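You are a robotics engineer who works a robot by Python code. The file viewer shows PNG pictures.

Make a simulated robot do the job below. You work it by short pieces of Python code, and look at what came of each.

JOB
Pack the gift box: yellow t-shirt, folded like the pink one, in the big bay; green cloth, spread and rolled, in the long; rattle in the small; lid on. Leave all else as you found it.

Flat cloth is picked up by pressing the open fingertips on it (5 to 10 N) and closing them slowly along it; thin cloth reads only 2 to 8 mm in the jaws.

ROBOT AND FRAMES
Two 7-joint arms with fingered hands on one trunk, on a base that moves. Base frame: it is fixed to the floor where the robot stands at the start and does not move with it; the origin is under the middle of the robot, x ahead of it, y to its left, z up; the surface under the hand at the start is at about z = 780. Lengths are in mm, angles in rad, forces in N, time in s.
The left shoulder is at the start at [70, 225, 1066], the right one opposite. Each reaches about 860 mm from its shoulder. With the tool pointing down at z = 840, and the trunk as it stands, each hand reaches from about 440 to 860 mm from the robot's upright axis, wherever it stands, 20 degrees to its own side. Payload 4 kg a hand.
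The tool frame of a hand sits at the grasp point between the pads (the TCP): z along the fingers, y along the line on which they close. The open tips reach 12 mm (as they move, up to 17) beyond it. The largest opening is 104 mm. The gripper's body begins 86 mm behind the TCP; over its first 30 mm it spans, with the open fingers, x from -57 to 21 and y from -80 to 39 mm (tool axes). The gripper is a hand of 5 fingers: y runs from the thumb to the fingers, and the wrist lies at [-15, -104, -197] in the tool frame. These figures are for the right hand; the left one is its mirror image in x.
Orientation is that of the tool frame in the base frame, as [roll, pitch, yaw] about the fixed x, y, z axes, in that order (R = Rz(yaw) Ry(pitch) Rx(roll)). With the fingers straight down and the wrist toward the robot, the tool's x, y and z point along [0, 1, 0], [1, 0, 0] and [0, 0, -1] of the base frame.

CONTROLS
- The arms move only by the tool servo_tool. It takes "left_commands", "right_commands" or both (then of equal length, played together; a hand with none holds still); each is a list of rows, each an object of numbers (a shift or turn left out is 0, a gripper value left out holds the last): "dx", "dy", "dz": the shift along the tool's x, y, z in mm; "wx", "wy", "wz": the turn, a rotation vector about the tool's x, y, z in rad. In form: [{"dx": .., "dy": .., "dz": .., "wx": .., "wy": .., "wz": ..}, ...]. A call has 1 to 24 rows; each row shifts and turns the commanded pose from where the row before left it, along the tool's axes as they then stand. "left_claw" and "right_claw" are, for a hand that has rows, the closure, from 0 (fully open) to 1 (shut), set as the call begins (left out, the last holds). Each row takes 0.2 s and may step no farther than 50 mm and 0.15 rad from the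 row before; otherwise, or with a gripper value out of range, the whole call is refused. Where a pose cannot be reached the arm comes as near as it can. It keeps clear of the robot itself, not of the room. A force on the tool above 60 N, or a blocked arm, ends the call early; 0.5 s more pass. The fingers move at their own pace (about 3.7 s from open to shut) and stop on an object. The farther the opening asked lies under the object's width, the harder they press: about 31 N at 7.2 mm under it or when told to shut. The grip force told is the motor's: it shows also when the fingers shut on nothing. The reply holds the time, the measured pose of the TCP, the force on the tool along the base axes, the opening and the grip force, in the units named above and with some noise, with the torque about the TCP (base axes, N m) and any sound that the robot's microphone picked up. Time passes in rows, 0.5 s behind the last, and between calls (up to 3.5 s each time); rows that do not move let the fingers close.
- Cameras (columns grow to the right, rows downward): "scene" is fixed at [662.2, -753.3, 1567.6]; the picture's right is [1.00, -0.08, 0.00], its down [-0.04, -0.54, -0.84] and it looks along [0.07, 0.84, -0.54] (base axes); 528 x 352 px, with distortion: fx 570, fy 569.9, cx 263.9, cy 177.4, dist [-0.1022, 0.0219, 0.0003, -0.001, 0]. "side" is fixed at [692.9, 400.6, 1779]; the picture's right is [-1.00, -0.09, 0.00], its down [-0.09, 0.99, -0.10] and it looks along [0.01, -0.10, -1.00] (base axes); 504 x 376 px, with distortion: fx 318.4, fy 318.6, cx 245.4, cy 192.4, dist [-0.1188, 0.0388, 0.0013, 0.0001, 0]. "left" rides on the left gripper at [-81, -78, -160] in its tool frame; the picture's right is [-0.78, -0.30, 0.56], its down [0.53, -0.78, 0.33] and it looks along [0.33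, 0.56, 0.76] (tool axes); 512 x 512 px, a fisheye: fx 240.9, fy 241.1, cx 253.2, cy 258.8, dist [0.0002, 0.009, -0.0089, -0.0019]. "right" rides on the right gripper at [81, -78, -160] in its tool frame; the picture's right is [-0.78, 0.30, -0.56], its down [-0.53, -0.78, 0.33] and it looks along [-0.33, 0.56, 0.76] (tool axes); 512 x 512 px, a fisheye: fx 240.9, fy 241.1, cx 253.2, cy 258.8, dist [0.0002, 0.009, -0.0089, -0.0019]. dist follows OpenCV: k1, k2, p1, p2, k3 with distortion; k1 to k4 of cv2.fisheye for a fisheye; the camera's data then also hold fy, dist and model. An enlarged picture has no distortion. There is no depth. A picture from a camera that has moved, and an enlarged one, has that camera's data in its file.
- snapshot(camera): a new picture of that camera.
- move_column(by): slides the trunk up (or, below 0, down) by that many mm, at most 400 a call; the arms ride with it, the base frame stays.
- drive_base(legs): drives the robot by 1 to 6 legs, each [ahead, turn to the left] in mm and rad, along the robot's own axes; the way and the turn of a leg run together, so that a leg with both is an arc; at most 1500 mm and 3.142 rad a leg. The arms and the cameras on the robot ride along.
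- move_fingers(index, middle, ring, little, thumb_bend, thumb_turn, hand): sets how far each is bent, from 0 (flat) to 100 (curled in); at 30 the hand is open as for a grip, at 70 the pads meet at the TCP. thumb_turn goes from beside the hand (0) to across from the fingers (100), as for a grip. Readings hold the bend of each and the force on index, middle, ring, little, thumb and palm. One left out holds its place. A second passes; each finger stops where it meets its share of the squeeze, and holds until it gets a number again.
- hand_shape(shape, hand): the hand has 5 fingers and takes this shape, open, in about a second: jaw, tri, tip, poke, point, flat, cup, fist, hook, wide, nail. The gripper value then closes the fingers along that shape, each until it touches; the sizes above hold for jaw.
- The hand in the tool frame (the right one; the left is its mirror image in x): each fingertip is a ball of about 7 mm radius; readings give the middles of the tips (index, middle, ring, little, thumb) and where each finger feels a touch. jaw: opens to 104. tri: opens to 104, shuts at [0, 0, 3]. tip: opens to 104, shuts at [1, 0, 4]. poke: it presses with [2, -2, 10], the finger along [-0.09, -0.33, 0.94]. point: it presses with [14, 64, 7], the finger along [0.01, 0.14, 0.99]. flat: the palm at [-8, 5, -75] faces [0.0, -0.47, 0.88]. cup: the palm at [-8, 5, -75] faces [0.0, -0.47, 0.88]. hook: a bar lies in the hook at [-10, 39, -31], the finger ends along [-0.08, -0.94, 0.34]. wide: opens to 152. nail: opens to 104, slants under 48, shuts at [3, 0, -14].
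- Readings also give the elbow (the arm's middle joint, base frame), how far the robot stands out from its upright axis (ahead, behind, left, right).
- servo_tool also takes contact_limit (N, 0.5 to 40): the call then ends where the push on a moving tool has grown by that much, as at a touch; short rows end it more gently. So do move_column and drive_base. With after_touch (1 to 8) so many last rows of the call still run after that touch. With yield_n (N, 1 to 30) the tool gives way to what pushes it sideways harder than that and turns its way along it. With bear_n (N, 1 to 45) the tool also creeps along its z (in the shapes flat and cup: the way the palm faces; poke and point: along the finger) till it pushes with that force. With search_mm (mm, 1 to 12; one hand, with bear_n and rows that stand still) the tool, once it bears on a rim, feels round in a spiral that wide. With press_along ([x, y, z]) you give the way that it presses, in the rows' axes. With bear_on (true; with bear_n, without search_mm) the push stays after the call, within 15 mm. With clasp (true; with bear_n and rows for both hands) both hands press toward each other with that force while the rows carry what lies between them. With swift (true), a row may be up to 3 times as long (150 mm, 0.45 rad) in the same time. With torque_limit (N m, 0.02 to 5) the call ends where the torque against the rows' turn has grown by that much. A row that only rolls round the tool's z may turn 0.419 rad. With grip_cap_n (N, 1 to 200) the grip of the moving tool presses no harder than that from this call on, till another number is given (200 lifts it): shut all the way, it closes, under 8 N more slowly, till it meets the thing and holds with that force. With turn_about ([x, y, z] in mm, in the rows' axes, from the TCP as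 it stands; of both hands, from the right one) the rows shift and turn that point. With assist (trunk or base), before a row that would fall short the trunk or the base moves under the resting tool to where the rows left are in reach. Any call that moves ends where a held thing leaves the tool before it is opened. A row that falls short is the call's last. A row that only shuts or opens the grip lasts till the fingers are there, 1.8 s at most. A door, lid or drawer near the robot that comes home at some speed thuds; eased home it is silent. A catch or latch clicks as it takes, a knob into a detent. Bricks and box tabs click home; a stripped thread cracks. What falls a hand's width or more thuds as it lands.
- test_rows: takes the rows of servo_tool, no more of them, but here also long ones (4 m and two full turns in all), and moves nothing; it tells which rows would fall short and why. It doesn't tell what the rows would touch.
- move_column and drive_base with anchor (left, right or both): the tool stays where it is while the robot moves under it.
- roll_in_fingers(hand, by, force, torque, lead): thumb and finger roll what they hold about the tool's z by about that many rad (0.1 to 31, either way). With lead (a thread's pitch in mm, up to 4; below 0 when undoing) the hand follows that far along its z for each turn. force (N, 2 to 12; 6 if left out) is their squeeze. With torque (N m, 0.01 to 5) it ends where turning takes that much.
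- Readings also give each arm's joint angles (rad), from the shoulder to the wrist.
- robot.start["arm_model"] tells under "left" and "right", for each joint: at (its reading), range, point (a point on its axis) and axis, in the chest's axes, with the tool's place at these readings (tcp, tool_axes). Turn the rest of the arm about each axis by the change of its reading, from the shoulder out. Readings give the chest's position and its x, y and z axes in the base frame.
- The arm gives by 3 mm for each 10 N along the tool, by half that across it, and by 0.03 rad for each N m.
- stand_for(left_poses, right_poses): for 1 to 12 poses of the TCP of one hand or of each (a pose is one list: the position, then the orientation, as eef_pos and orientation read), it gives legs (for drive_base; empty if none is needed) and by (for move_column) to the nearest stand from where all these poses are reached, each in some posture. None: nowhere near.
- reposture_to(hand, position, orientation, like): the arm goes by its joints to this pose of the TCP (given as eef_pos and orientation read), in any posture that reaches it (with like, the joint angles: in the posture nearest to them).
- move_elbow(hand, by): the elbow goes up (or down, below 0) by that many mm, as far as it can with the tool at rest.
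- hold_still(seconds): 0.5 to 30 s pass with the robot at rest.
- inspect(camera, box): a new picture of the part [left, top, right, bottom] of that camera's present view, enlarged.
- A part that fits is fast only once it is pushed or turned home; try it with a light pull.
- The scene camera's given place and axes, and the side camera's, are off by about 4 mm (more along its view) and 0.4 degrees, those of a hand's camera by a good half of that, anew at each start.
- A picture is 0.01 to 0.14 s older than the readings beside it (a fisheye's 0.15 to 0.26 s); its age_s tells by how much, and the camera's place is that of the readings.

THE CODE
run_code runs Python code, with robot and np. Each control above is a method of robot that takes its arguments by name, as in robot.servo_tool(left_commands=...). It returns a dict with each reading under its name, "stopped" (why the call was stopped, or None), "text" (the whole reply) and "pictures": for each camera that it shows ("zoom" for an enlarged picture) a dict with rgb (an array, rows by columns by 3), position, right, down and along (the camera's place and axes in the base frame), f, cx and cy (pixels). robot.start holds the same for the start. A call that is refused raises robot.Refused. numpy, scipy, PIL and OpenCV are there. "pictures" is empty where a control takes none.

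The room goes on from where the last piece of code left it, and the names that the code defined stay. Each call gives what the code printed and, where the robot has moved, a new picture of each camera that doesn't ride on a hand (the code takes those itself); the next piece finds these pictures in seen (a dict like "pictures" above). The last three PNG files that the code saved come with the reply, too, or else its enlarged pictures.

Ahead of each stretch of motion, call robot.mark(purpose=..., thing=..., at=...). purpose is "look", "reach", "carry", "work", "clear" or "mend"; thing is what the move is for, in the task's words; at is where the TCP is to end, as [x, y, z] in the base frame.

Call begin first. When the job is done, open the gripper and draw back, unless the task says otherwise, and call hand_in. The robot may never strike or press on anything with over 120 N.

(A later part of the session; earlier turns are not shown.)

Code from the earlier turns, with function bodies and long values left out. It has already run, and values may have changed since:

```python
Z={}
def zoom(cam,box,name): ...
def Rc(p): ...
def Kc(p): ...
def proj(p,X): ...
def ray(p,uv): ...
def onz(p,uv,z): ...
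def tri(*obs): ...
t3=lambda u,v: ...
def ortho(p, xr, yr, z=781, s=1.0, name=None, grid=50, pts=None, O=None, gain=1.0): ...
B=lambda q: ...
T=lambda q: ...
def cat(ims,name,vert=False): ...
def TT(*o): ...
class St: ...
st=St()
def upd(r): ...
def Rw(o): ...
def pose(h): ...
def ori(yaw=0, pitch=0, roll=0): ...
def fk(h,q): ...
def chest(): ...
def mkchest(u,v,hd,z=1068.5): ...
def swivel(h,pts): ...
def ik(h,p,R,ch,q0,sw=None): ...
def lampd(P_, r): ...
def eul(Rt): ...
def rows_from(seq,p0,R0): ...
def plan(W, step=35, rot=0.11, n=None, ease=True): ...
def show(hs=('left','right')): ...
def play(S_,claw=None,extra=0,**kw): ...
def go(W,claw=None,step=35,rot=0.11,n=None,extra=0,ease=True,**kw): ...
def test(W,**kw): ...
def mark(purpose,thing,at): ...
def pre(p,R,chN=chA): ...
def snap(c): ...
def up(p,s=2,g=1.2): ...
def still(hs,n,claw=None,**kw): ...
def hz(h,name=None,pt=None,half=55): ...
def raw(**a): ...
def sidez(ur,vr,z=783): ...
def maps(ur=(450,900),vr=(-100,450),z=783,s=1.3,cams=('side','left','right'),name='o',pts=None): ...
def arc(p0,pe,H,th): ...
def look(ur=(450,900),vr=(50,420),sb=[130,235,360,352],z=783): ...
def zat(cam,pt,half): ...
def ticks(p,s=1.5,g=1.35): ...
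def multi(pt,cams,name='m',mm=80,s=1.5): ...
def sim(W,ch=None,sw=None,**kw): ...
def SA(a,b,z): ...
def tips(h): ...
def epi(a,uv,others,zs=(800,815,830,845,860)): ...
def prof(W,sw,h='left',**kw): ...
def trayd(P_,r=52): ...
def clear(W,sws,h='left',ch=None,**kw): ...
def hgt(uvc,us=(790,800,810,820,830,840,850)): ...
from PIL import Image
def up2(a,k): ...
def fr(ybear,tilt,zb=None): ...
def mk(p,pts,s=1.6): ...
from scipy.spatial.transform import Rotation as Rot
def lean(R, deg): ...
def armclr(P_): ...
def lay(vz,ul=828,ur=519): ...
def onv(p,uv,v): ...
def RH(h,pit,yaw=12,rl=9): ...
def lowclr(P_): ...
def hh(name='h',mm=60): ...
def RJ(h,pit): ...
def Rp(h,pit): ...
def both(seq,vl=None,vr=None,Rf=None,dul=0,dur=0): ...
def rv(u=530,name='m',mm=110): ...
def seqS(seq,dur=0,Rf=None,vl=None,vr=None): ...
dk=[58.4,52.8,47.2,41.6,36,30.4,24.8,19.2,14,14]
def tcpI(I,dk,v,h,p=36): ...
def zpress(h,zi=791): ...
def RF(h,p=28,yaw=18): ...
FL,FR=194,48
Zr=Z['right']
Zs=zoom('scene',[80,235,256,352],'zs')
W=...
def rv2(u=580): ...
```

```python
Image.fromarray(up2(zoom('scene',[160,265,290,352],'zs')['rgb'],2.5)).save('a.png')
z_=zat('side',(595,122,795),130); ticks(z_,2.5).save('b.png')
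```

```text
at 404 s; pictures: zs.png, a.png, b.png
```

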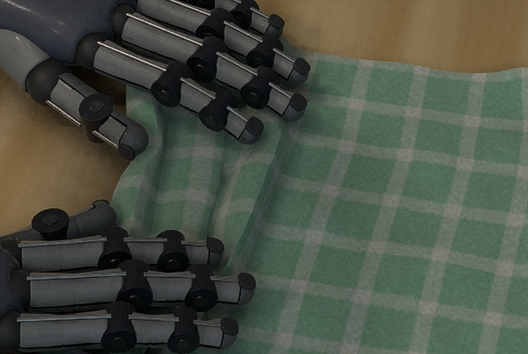

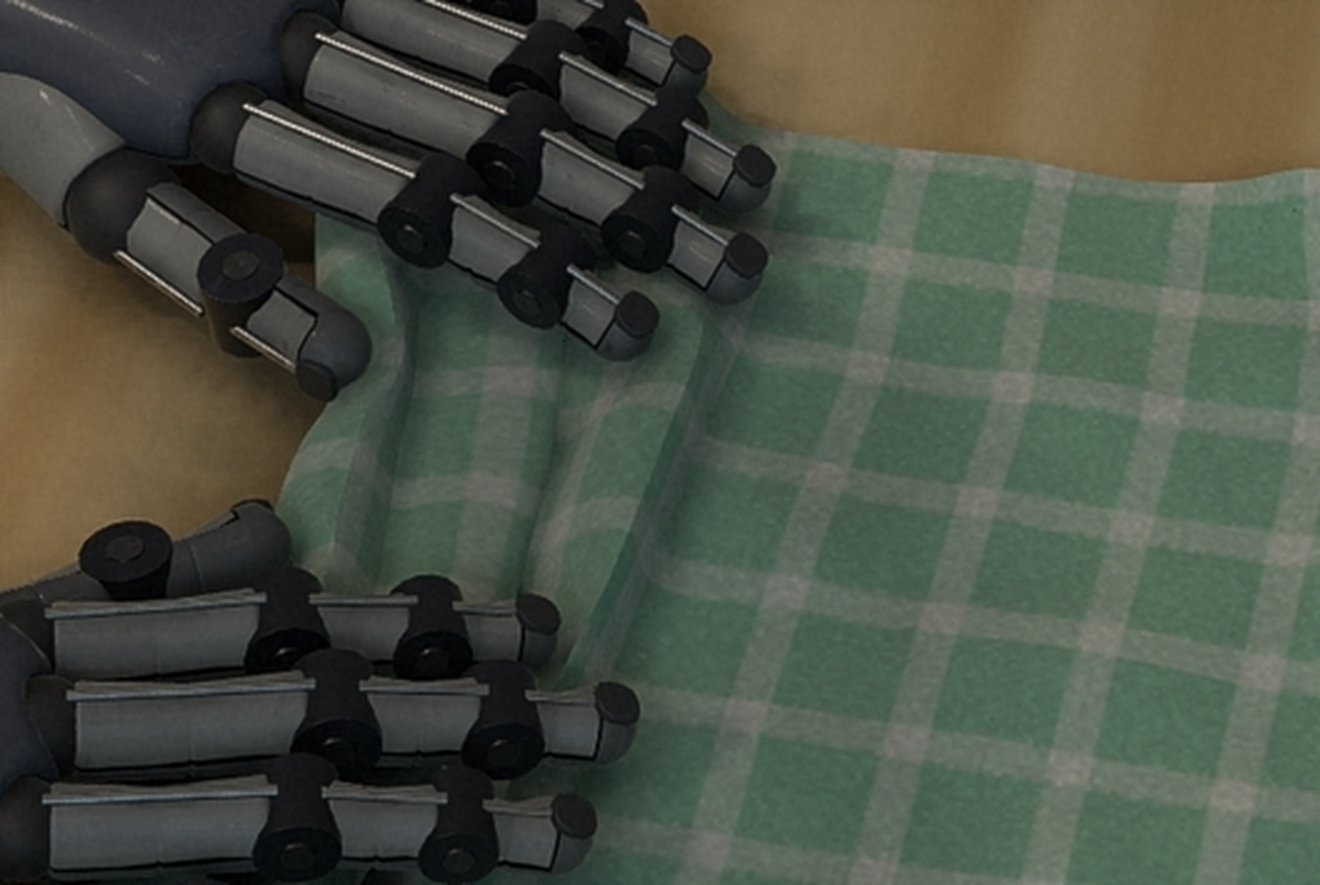

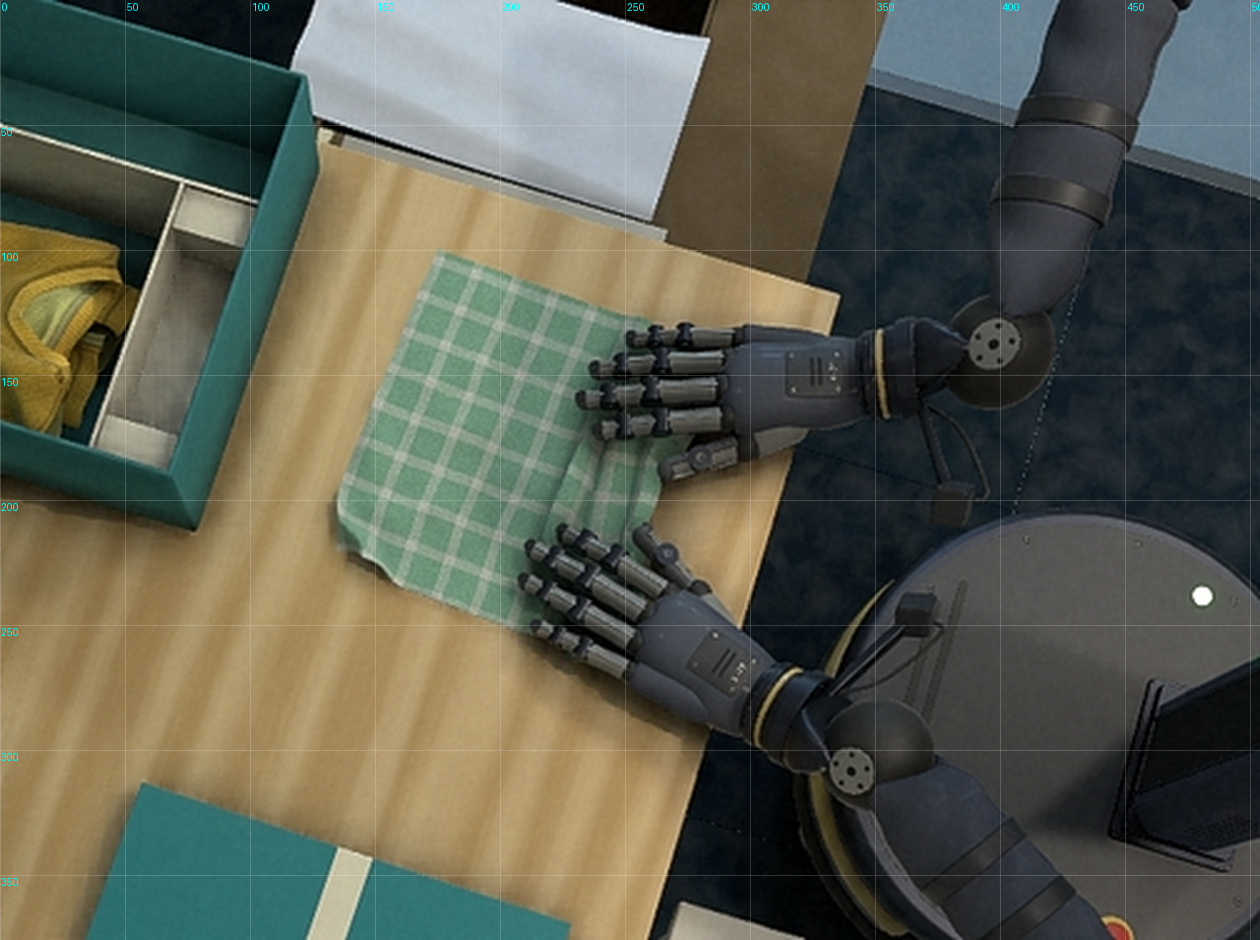

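```python
mark('mend','green cloth',(490,48,729))
W={'left':[((490,FL,729.5),RF('left'))],'right':[((490,FR,729.5),RF('right'))]}
go(W,step=10)
show()
maps((480,800),(-40,270),z=795,s=1.9,cams=('side',))
Image.fromarray(up2(zoom('scene',[130,258,270,352],'zs')['rgb'],2.5)).save('a.png')
```

```text
| left joints allow a turn about the tool's z of: [5.061, -1.047]
  | right joints allow a turn about the tool's z of: [1.92, -3.491]
left p [489.6 194.3 730.3] y [0.84, -0.27, 0.47] z [0.45, -0.15, -0.88] F [ 2.2  1.1 -0.5] w 96.0 g 0.1 ff [0.0, 0.1, 0.0, 0.0, 0.0, 0.0] 
    elbow [ 63.6 435.5 907. ] sw 51 q [-0.26, 0.66, -0.46, 2.0, -0.29, -0.42, 0.81] lamp 190
right p [490.   48.1 729.5] y [0.84, 0.27, 0.47] z [0.45, 0.14, -0.88] F [ 2.3 -0.6  2. ] w 0.0 g 0.2 ff [0.0, 0.1, 0.0, 0.0, 0.0, 0.1] 
    elbow [ 363.4 -303.6  975. ] sw 81 q [0.94, 0.34, -2.0, 1.83, -0.42, -1.33, 1.87] lamp 450
t 406.5 stopped None chest [  43.2   14.9 1172.4] hd -0.1
at 406 s; pictures: scene, side, o.png, zs.png, a.png
```

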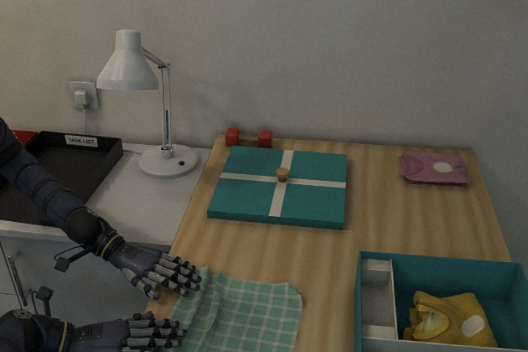

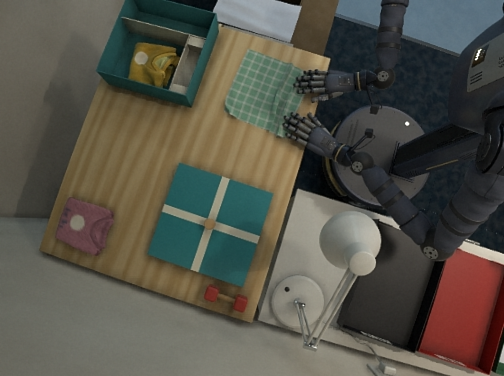

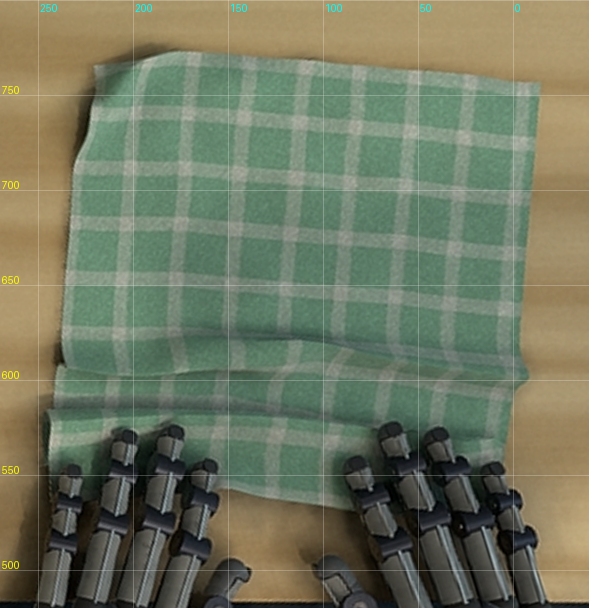

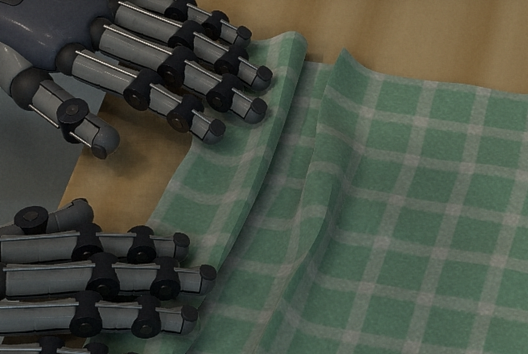

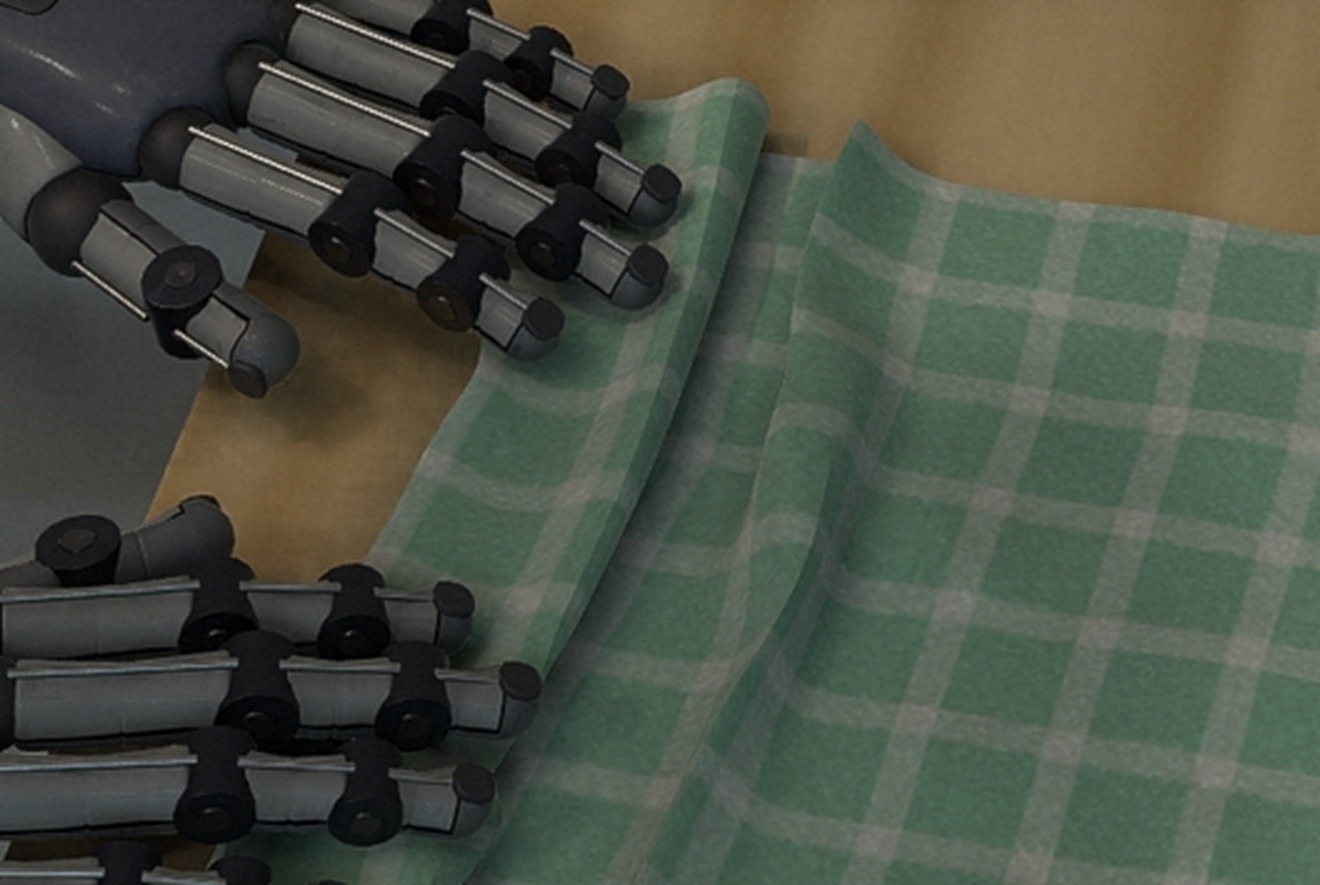

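```python
W={'left':[((489,FL,728.5),RF('left',26)),((484,FL,728.3),RF('left',26)),((440,FL,728.3),RF('left',26))],'right':[((489,FR,728.5),RF('right',26)),((486,FR,728.3),RF('right',26)),((454,FR,728.3),RF('right',26))]}
clear(W,[45,55])
go(W,step=9)
show(); print(tips('left')[:4,2],tips('right')[:4,2])
maps((450,780),(-40,270),z=790,s=1.9,cams=('side',))
Image.fromarray(up2(zoom('scene',[110,258,250,352],'zs')['rgb'],2.5)).save('a.png')
```

```text
sw,lamp,low,-err [(45, 195.0, 57.0, -0.0), (55, 178.0, 63.0, -0.0)] q [-0.39, 0.72, -0.45, 2.12, -0.4, -0.47, 0.91]
  | left joints allow a turn about the tool's z of: [1.571, -0.873]
  | right joints allow a turn about the tool's z of: [1.745, -3.316]
left p [440.2 194.2 728.3] y [0.86, -0.28, 0.44] z [0.41, -0.13, -0.9] F [ 0.6  0.2 -0.7] w 96.0 g 0.1 ff [0.0, 0.1, 0.0, 0.1, 0.0, 0.0] 
    elbow [ 25.1 438.6 921. ] sw 52 q [-0.41, 0.67, -0.41, 2.11, -0.34, -0.45, 0.81] lamp 203
right p [453.9  47.7 728.4] y [0.85, 0.29, 0.44] z [0.41, 0.14, -0.9] F [ 3.  -0.2  1.6] w 0.0 g 0.0 ff [0.0, 0.0, 0.1, 0.0, 0.0, 0.0] 
    elbow [ 356.8 -306.   968. ] sw 78 q [0.91, 0.35, -2.02, 1.91, -0.42, -1.4, 1.83] lamp 451
t 408.4 stopped None chest [  43.2   15.  1172.2] hd -0.1
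[792.6 792.3 792.8 794.1] [792.6 793.  792.  793.8]
at 408 s; pictures: scene, side, o.png, zs.png, a.png
```

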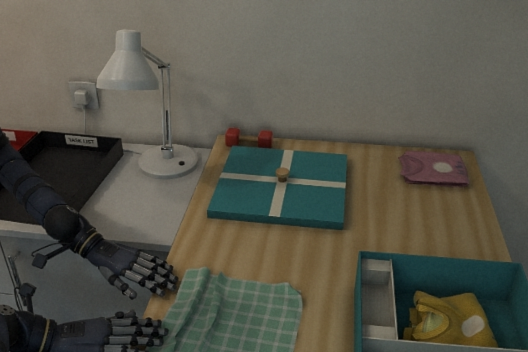

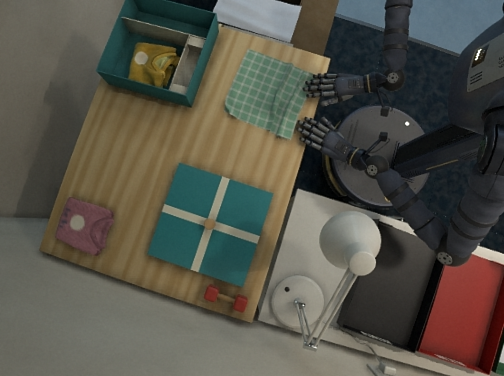

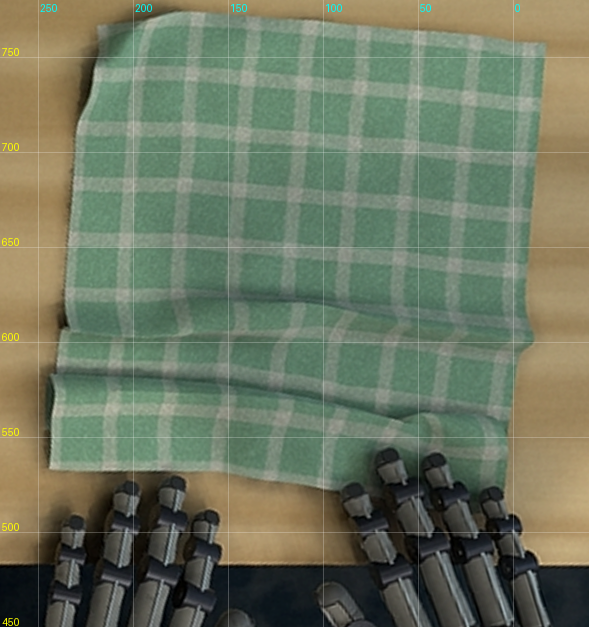

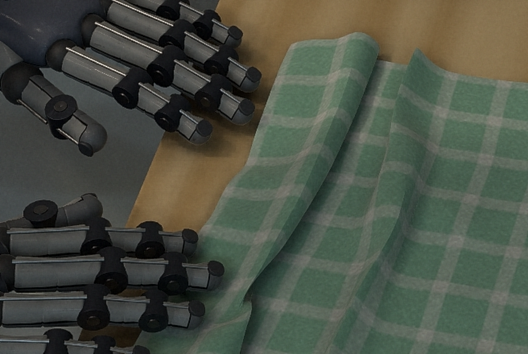

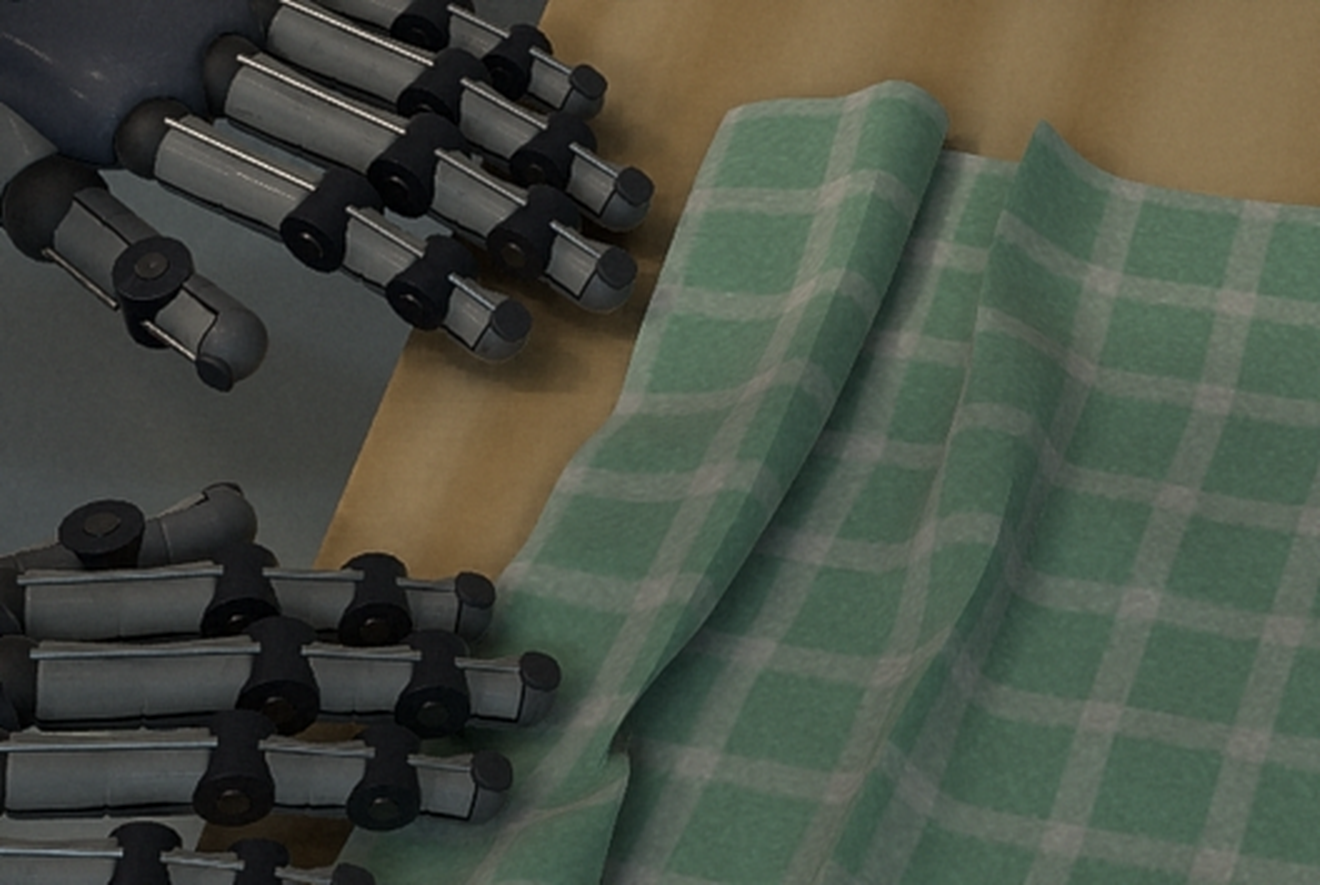

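```python
print(dk)
show(['left','right'])
```

```text
[58.4, 52.8, 47.2, 41.6, 36, 30.4, 24.8, 19.2, 14, 14]
left p [440.2 194.2 728.3] y [0.86, -0.28, 0.44] z [0.41, -0.13, -0.9] F [ 0.6  0.2 -0.7] w 96.0 g 0.1 ff [0.0, 0.1, 0.0, 0.1, 0.0, 0.0] 
    elbow [ 25.1 438.6 921. ] sw 52 q [-0.41, 0.67, -0.41, 2.11, -0.34, -0.45, 0.81] lamp 203
right p [453.9  47.7 728.4] y [0.85, 0.29, 0.44] z [0.41, 0.14, -0.9] F [ 3.  -0.2  1.6] w 0.0 g 0.0 ff [0.0, 0.0, 0.1, 0.0, 0.0, 0.0] 
    elbow [ 356.8 -306.   968. ] sw 78 q [0.91, 0.35, -2.02, 1.91, -0.42, -1.4, 1.83] lamp 451
t 408.4 stopped None chest [  43.2   15.  1172.2] hd -0.1
at 408 s; pictures: none, as the robot has not moved
```

```python
maps((440,860),(-80,330),z=783,s=1.5,name='o')
p=snap('scene')
print(tips('left'),tips('right'))
multi((600,120,790),['scene','side'],name='m',mm=220,s=1.5)
```

```text
[[508.5 161.  792.6]
 [525.4 177.7 792.3]
 [524.1 201.3 792.8]
 [507.1 230.4 794.1]
 [456.5 146.1 794.9]] [[521.7  82.9 792.6]
 [539.4  65.2 793. ]
 [537.5  40.8 792. ]
 [519.9  11.7 793.8]
 [470.   96.7 795.8]]
at 408 s; pictures: o.png, m.png
```

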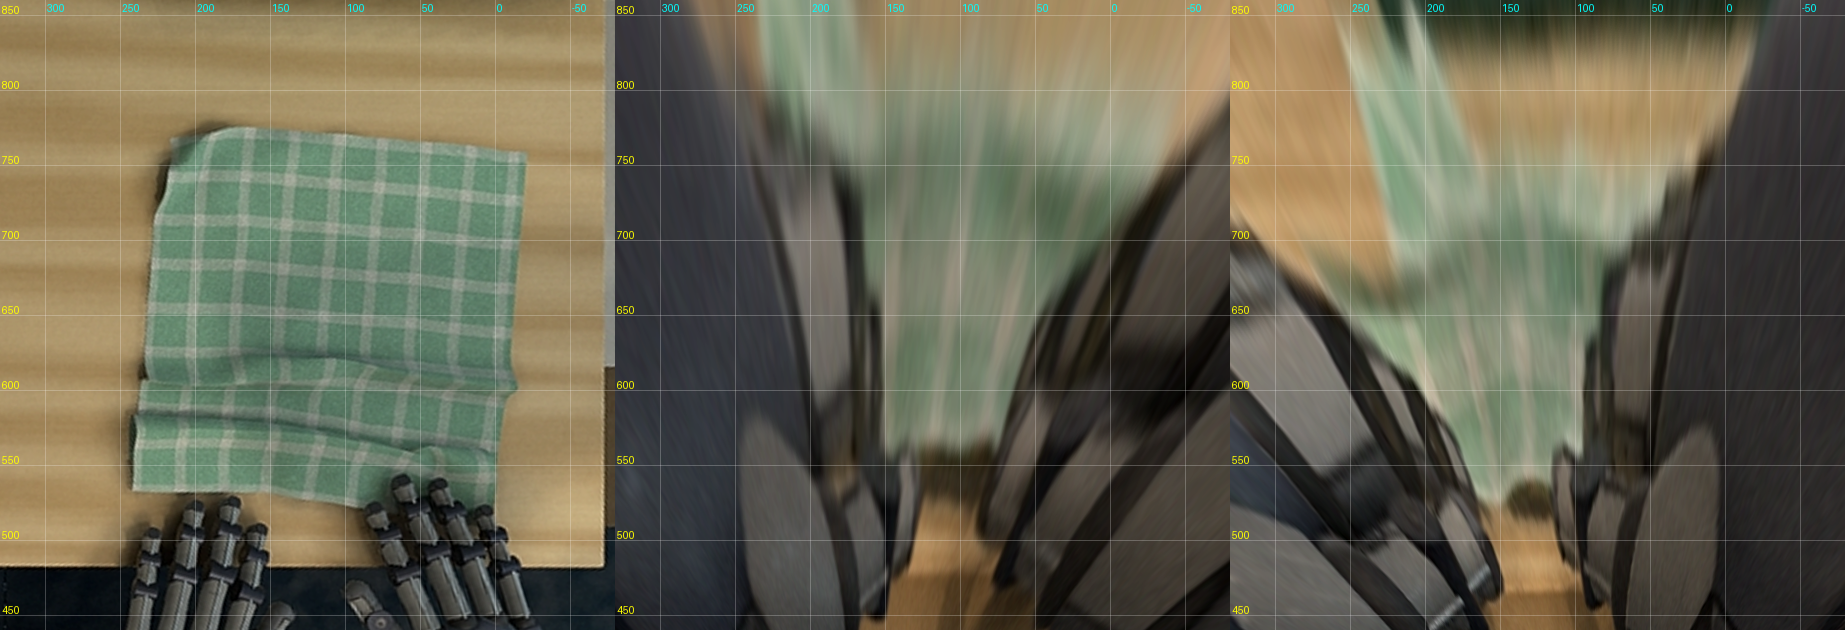

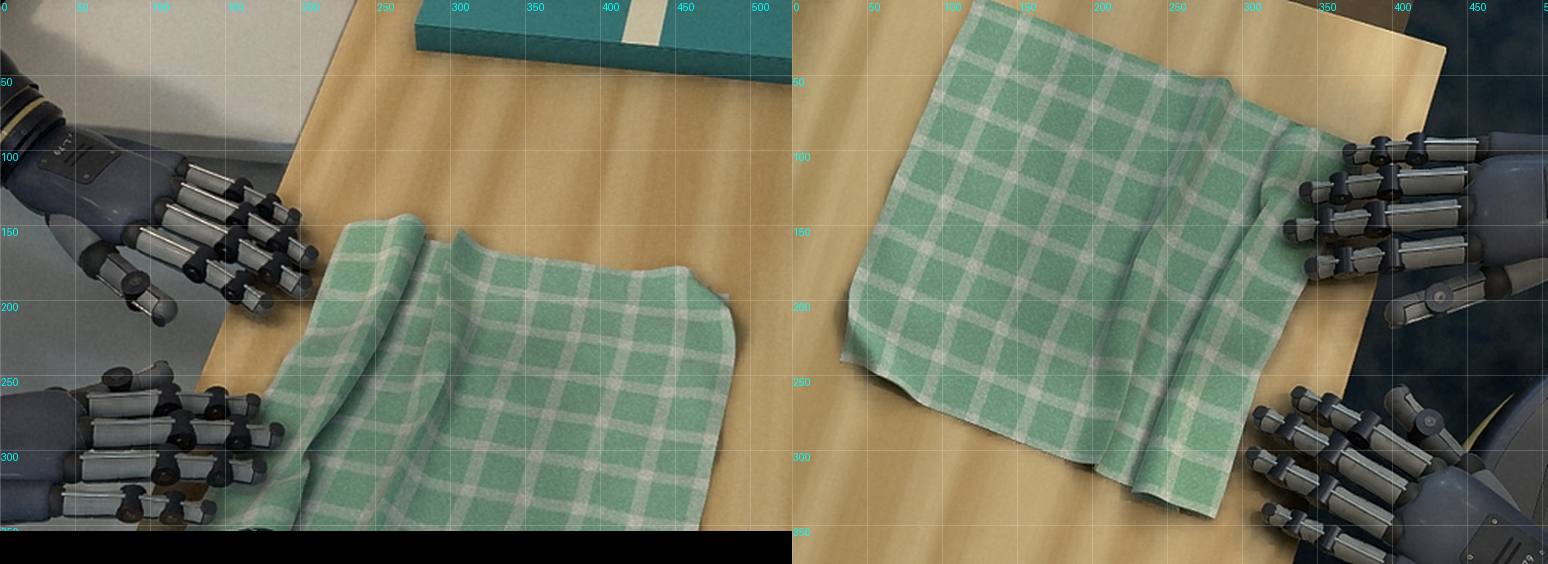

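```python
W={'left':[((446,194,760),RF('left',27)),((492,192,814),Rp('left',32))],'right':[((456,48,760),RF('right',27)),((482,50,814),Rp('right',32))]}
clear(W,[40,52,60])
print(test(W)['text'])
mark('reach','green cloth',(492,192,814))
go(W)
upd(robot.hand_shape(shape='tip',hand='left'));upd(robot.hand_shape(shape='tip',hand='right'))
show();print(tips('left'),tips('right'))
maps((440,860),(-80,330),z=790,s=1.5,name='o')
```

```text
sw,lamp,low,-err [(40, 170.0, 62.0, -0.0), (52, 154.0, 77.0, -0.0), (60, 138.0, 81.0, -0.0)] q [-0.18, 0.85, -0.55, 2.24, -0.42, -0.64, 1.12]
4 rows: every row is in reach
left fingertips at the last pose, as now bent (base frame): [[576.0, 47.0, 887.0], [596.0, 62.0, 888.0], [598.0, 86.0, 886.0], [585.0, 117.0, 884.0], [522.0, 41.0, 884.0]]
right fingertips at the last pose, as now bent (base frame): [[548.0, -37.0, 888.0], [561.0, -59.0, 888.0], [552.0, -81.0, 886.0], [528.0, -105.0, 884.0], [502.0, -10.0, 885.0]]
every row is in reach
left fingertips at the last pose, as now bent (base frame): [[576.0, 47.0, 887.0], [596.0, 62.0, 888.0], [598.0, 86.0, 886.0], [585.0, 117.0, 884.0], [522.0, 41.0, 884.0]]
right fingertips at the last pose, as now bent (base frame): [[548.0, -37.0, 888.0], [561.0, -59.0, 888.0], [552.0, -81.0, 886.0], [528.0, -105.0, 884.0], [502.0, -10.0, 885.0]]
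  | left joints allow a turn about the tool's z of: [0.873, -1.047]
  | right joints allow a turn about the tool's z of: [1.396, -3.316]
left p [491.5 191.5 813.4] y [0.81, -0.21, 0.55] z [0.52, -0.16, -0.84] F [0.4 0.9 0.5] w 90.9 g 0.0 ff [0.0, 0.0, 0.0, 0.0, 0.0, 0.0] 
    elbow [ 57.  442.3 915. ] sw 48 q [-0.29, 0.68, -0.38, 2.23, -0.26, -0.57, 0.82] lamp 163
right p [482.3  50.1 813.8] y [0.81, 0.2, 0.55] z [0.52, 0.16, -0.84] F [-0.2 -1.9  1.8] w 100.0 g 0.0 ff [0.0, 0.0, 0.0, 0.0, 0.0, 0.0] 
    elbow [ 373.7 -308.6  992. ] sw 78 q [1.0, 0.36, -1.94, 2.05, -0.41, -1.54, 1.78] lamp 422
t 411.5 stopped None chest [  43.2   14.9 1172.4] hd -0.1
[[540.2 178.3 843.8]
 [465.9 208.6 851. ]
 [462.2 226.4 853.2]
 [460.9 238.3 859.2]
 [443.5 203.3 780.5]] [[530.9  63.1 844.9]
 [458.9  34.1 849.4]
 [455.4  16.2 853.3]
 [455.8   3.8 855.8]
 [439.8  50.6 781.6]]
at 412 s; pictures: scene, side, o.png
```

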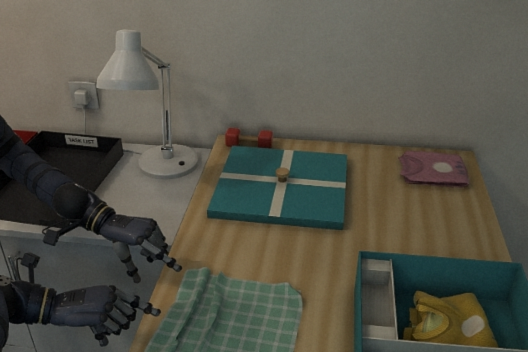

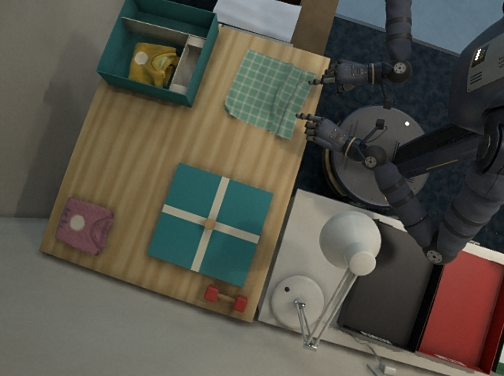

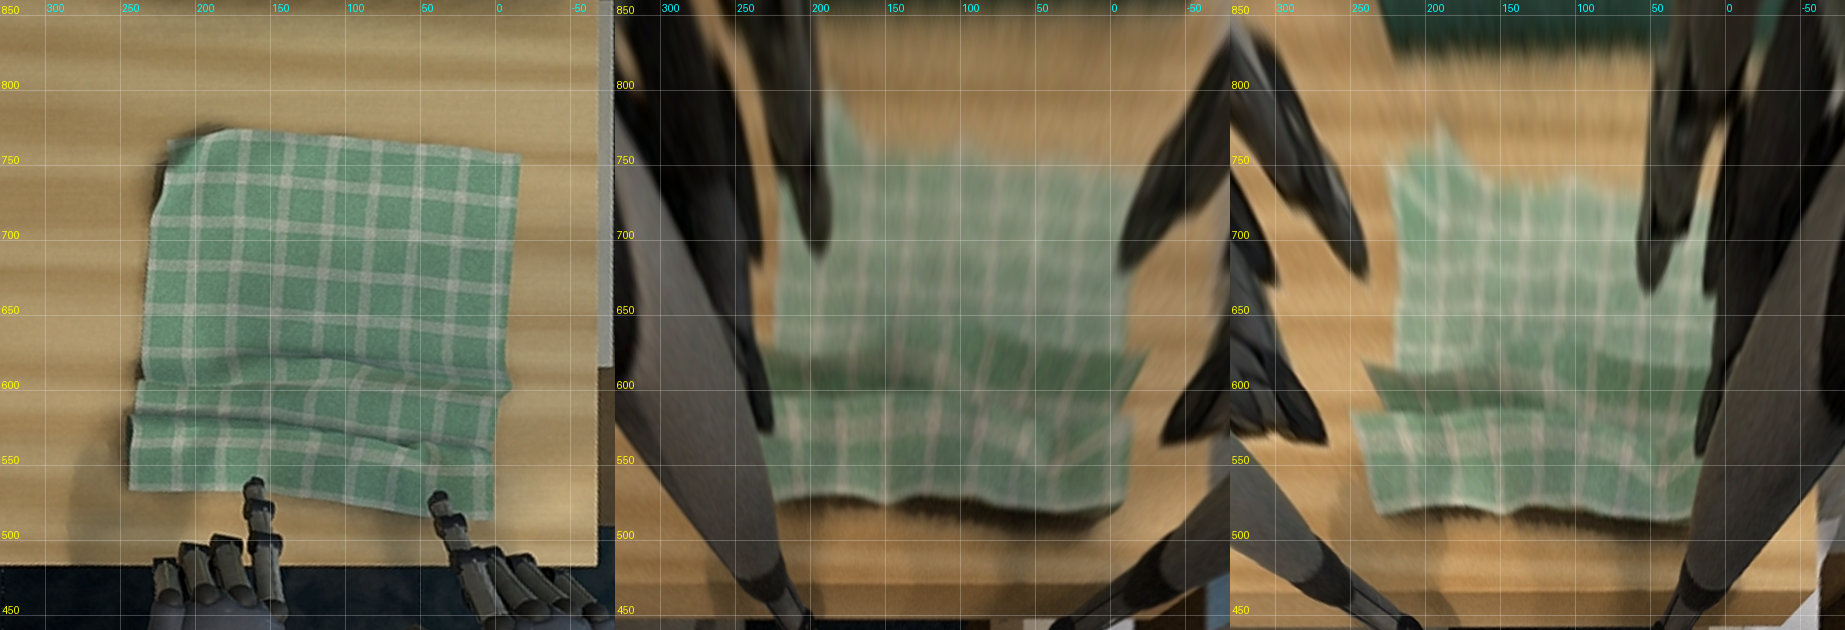

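```python
for h in ('left','right'):
    p,R=pose(h);print(h,np.round((tips(h)-p)@R,1).tolist())
ims=[]
for h,pt in (('left',(550,170,790)),('right',(540,70,790))):
    p=zat(h,pt,130);Z[h]=p;ims.append(ticks(p,1.7))
cat(ims,'h')
```

```text
left [[-0.8, 58.9, 2.1], [9.1, -3.8, -47.6], [25.3, -9.3, -54.2], [36.3, -9.5, -61.8], [-0.3, -59.4, 0.6]]
right [[0.7, 59.1, 1.3], [-8.8, -2.9, -44.6], [-25.1, -7.3, -52.5], [-37.1, -8.2, -56.3], [10.7, -52.0, 4.8]]
at 415 s; pictures: h.png
```

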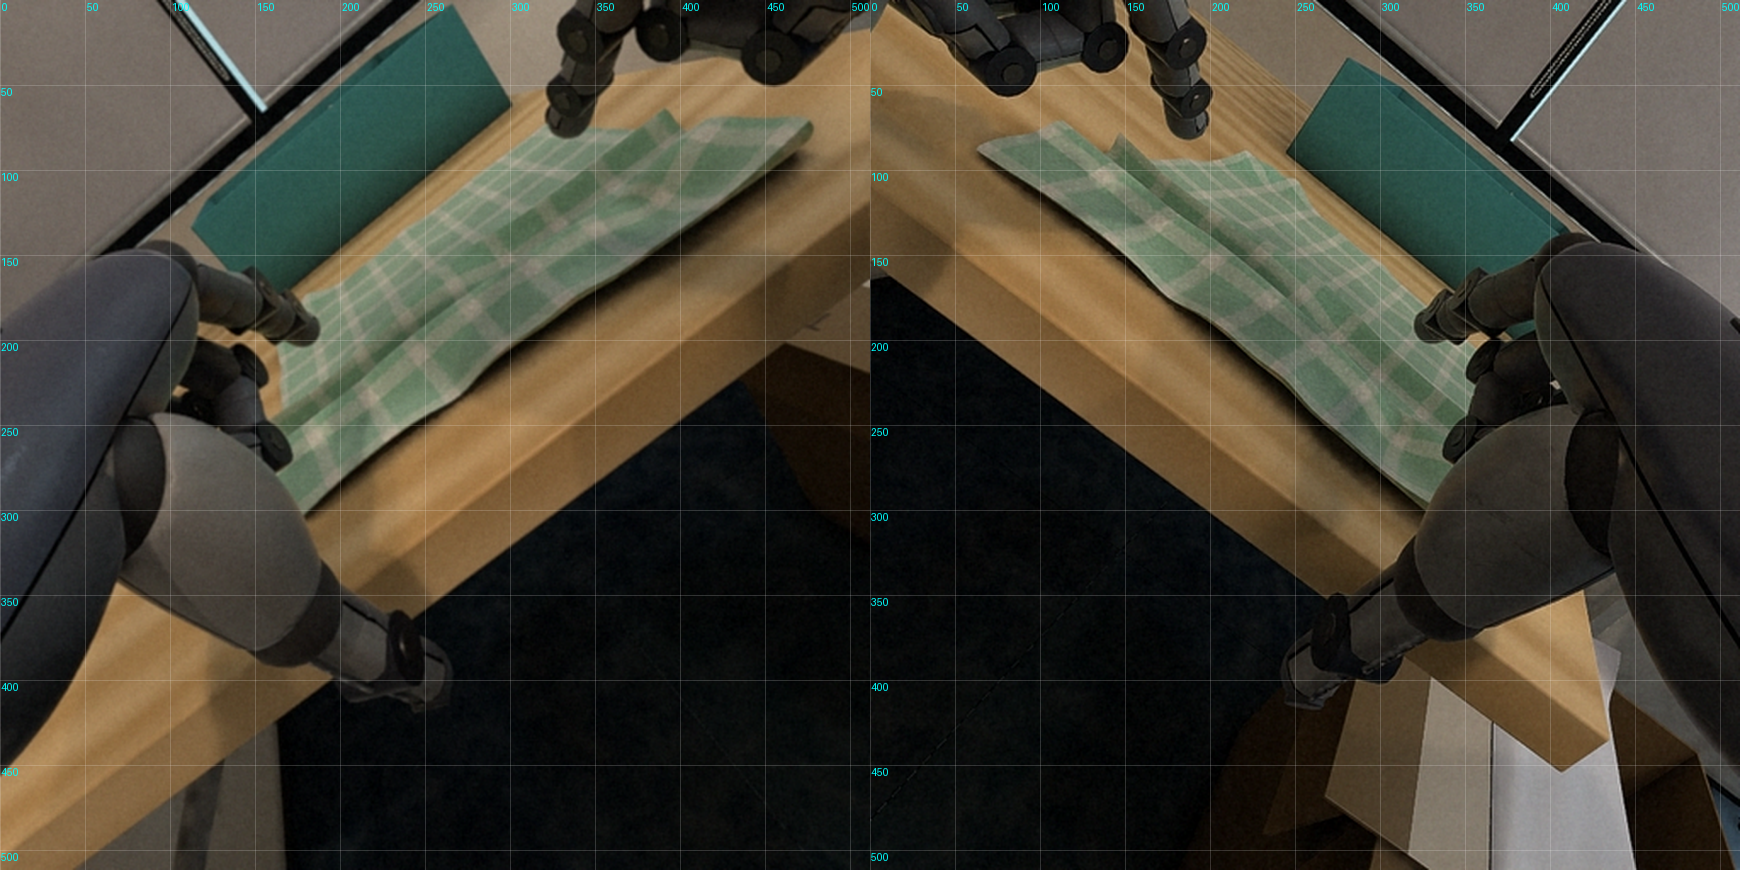

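```python
def atI(h,I,p,d=118,zt=None):
    R=Rp(h,p); zt=(2.0 if d>110 else 3.4) if zt is None else zt
    return (np.array(I,float)-R@np.array([0.8*(1 if h=='right' else -1),d/2,zt]),R)
W={'left':[atI('left',(553,187,806),30),atI('left',(553,187,795),30)],'right':[atI('right',(540,58,806),30),atI('right',(540,58,795),30)]}
clear(W,[40,48,56])
mark('reach','green cloth',W['left'][-1][0])
S_=plan(W,step=18)
for z in (793,791.5,790.5):
    S_['left'].append(atI('left',(553,187,z),30));S_['right'].append(atI('right',(540,58,z),30))
play(S_,extra=2)
show();print(tips('left'),tips('right'))
ims=[]
for h,pt in (('left',(550,170,790)),('right',(540,70,790))):
    p=zat(h,pt,110);Z[h]=p;ims.append(ticks(p,1.7))
cat(ims,'h')
```

```text
sw,lamp,low,-err [(40, 174.0, 55.0, -0.0), (48, 165.0, 65.0, -0.0), (56, 152.0, 73.0, -0.0)] q [-0.2, 0.75, -0.5, 2.08, -0.39, -0.51, 1.04]
  | left joints allow a turn about the tool's z of: [5.061, -1.047]
  | right joints allow a turn about the tool's z of: [1.571, -3.491]
left p [503.3 200.  762. ] y [0.83, -0.21, 0.52] z [0.5, -0.15, -0.85] F [ 0.8 -0.   1.2] w 90.9 g 0.1 ff [0.0, 0.0, 0.0, 0.0, 0.0, 0.0] 
    elbow [ 61.5 430.9 904. ] sw 48 q [-0.26, 0.64, -0.39, 2.06, -0.27, -0.46, 0.81] lamp 180
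right p [490.5  44.7 761.6] y [0.83, 0.21, 0.52] z [0.49, 0.15, -0.86] F [ 0.9 -1.9  4. ] w 101.8 g 0.0 ff [0.0, 0.0, 0.1, 0.0, 0.0, 0.1] 
    elbow [ 364.4 -308.5  978. ] sw 79 q [0.95, 0.36, -1.97, 1.91, -0.44, -1.43, 1.86] lamp 441
t 417.0 stopped None chest [  43.2   15.  1171.6] hd -0.1
[[552.9 186.7 790.8]
 [478.8 216.9 800.5]
 [475.1 234.7 802.9]
 [474.  246.5 809. ]
 [454.3 211.9 730.6]] [[539.3  56.9 789.4]
 [465.8  27.5 800.3]
 [464.2  11.2 803.6]
 [462.9  -2.  809.1]
 [441.4  34.  729. ]]
at 418 s; pictures: scene, side, h.png
```

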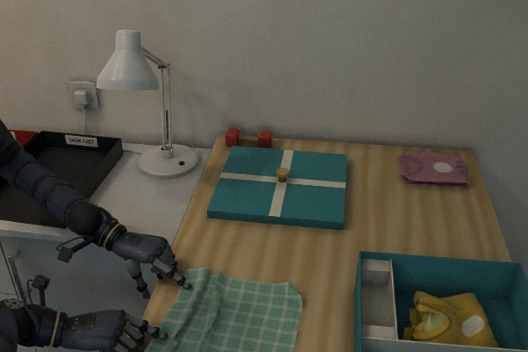

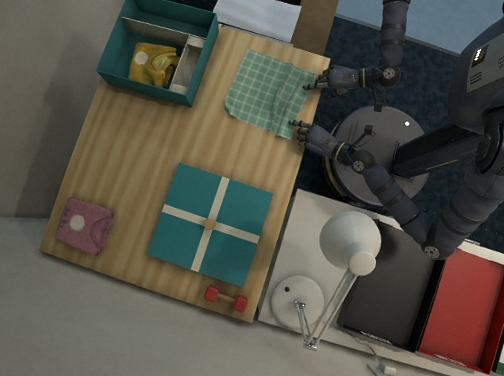

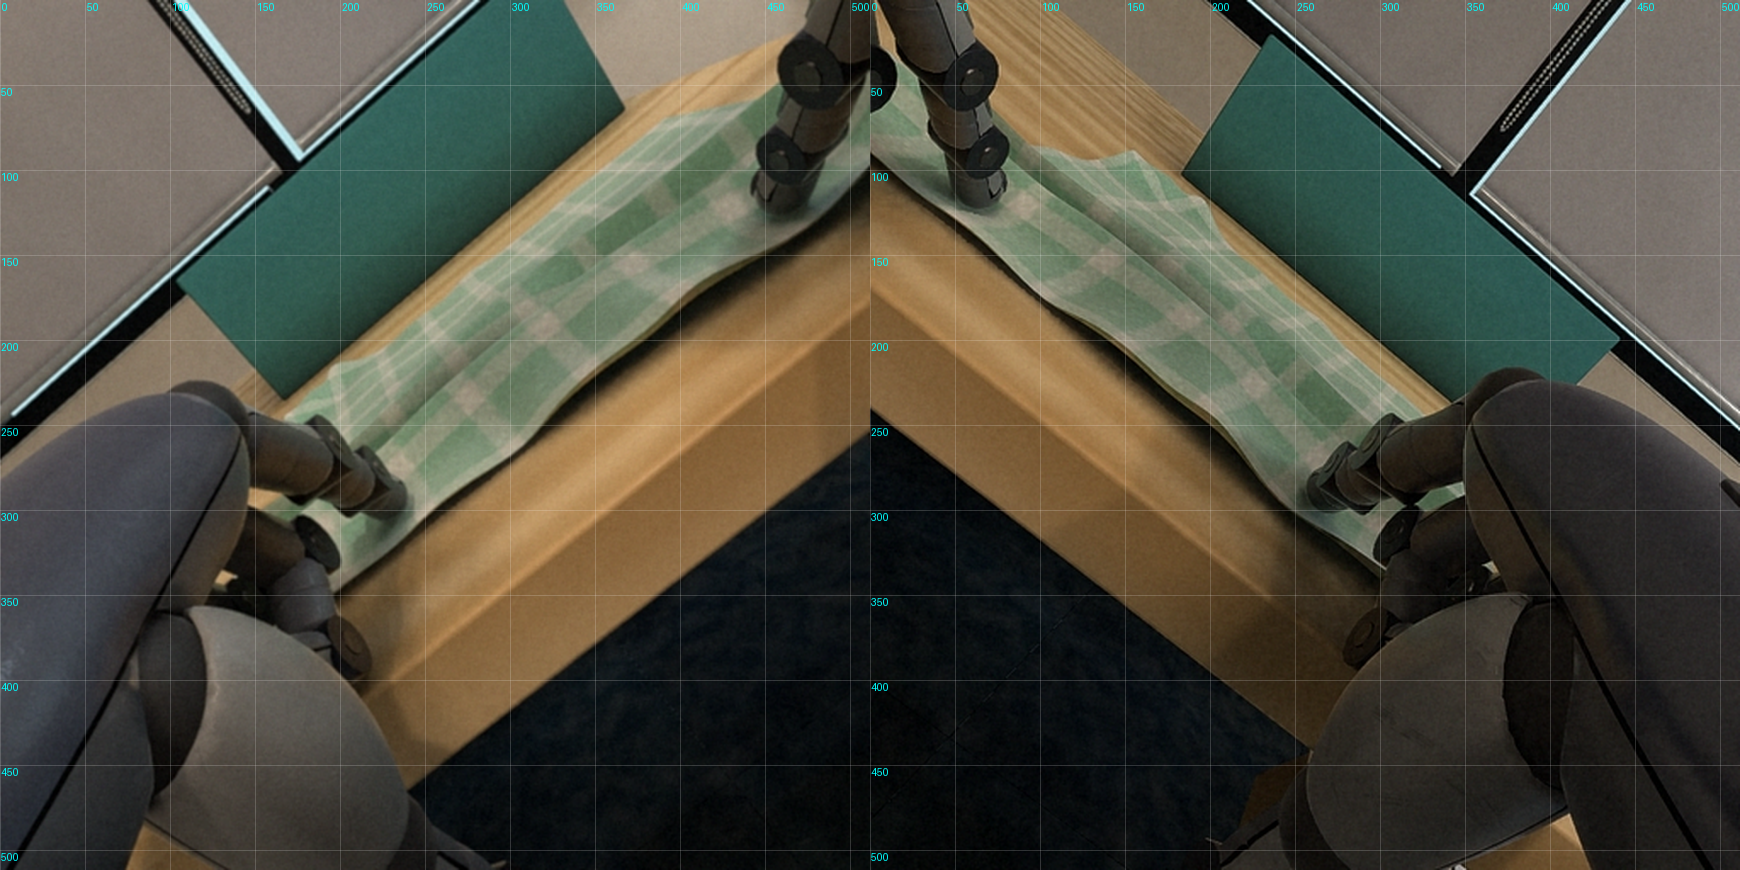

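```python
mark('work','green cloth',atI('left',(505,187,789),30)[0])
S_={'left':[atI('left',(553,187,789),30)],'right':[atI('right',(540,58,790),30)]}
for s in (0.1,0.28,0.48,0.68,0.86,1.0):
    S_['left'].append(atI('left',(553-48*s,187,789),30));S_['right'].append(atI('right',(540-36*s,58,790),30))
play(S_)
show();print(tips('left'),tips('right'))
maps((440,860),(-80,330),z=788,s=1.5,name='o')
ims=[]
for h,pt in (('left',(500,170,790)),('right',(500,70,790))):
    p=zat(h,pt,110);Z[h]=p;ims.append(ticks(p,1.7))
cat(ims,'h')
```

```text
| left joints allow a turn about the tool's z of: [1.047, -0.873]
  | right joints allow a turn about the tool's z of: [1.571, -2.094]
left p [455.6 200.6 761.8] y [0.83, -0.21, 0.52] z [0.49, -0.16, -0.86] F [ 2.5 -0.6  2. ] w 89.6 g 0.0 ff [0.0, 0.1, 0.0, 0.0, 0.1, 0.0] 
    elbow [ 14. 428. 917.] sw 48 q [-0.45, 0.63, -0.33, 2.15, -0.38, -0.42, 0.85] lamp 198
right p [453.8  44.5 762.1] y [0.83, 0.2, 0.52] z [0.49, 0.16, -0.86] F [ 1.7 -2.1  1.8] w 101.8 g 0.0 ff [0.1, 0.0, 0.0, 0.0, 0.0, 0.0] 
    elbow [ 353.3 -308.8  965. ] sw 75 q [0.89, 0.36, -2.0, 1.98, -0.5, -1.52, 1.86] lamp 447
t 420.2 stopped None chest [  43.1   14.9 1172.8] hd -0.1
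[[503.  188.7 788.2]
 [431.3 217.5 800.3]
 [427.6 235.4 802.6]
 [426.5 247.2 808.7]
 [406.5 212.4 730.5]] [[502.5  56.5 790. ]
 [429.   26.9 800.7]
 [427.5  10.7 803.8]
 [426.1  -2.6 809.2]
 [404.6  34.1 729.4]]
at 422 s; pictures: scene, side, o.png, h.png
```

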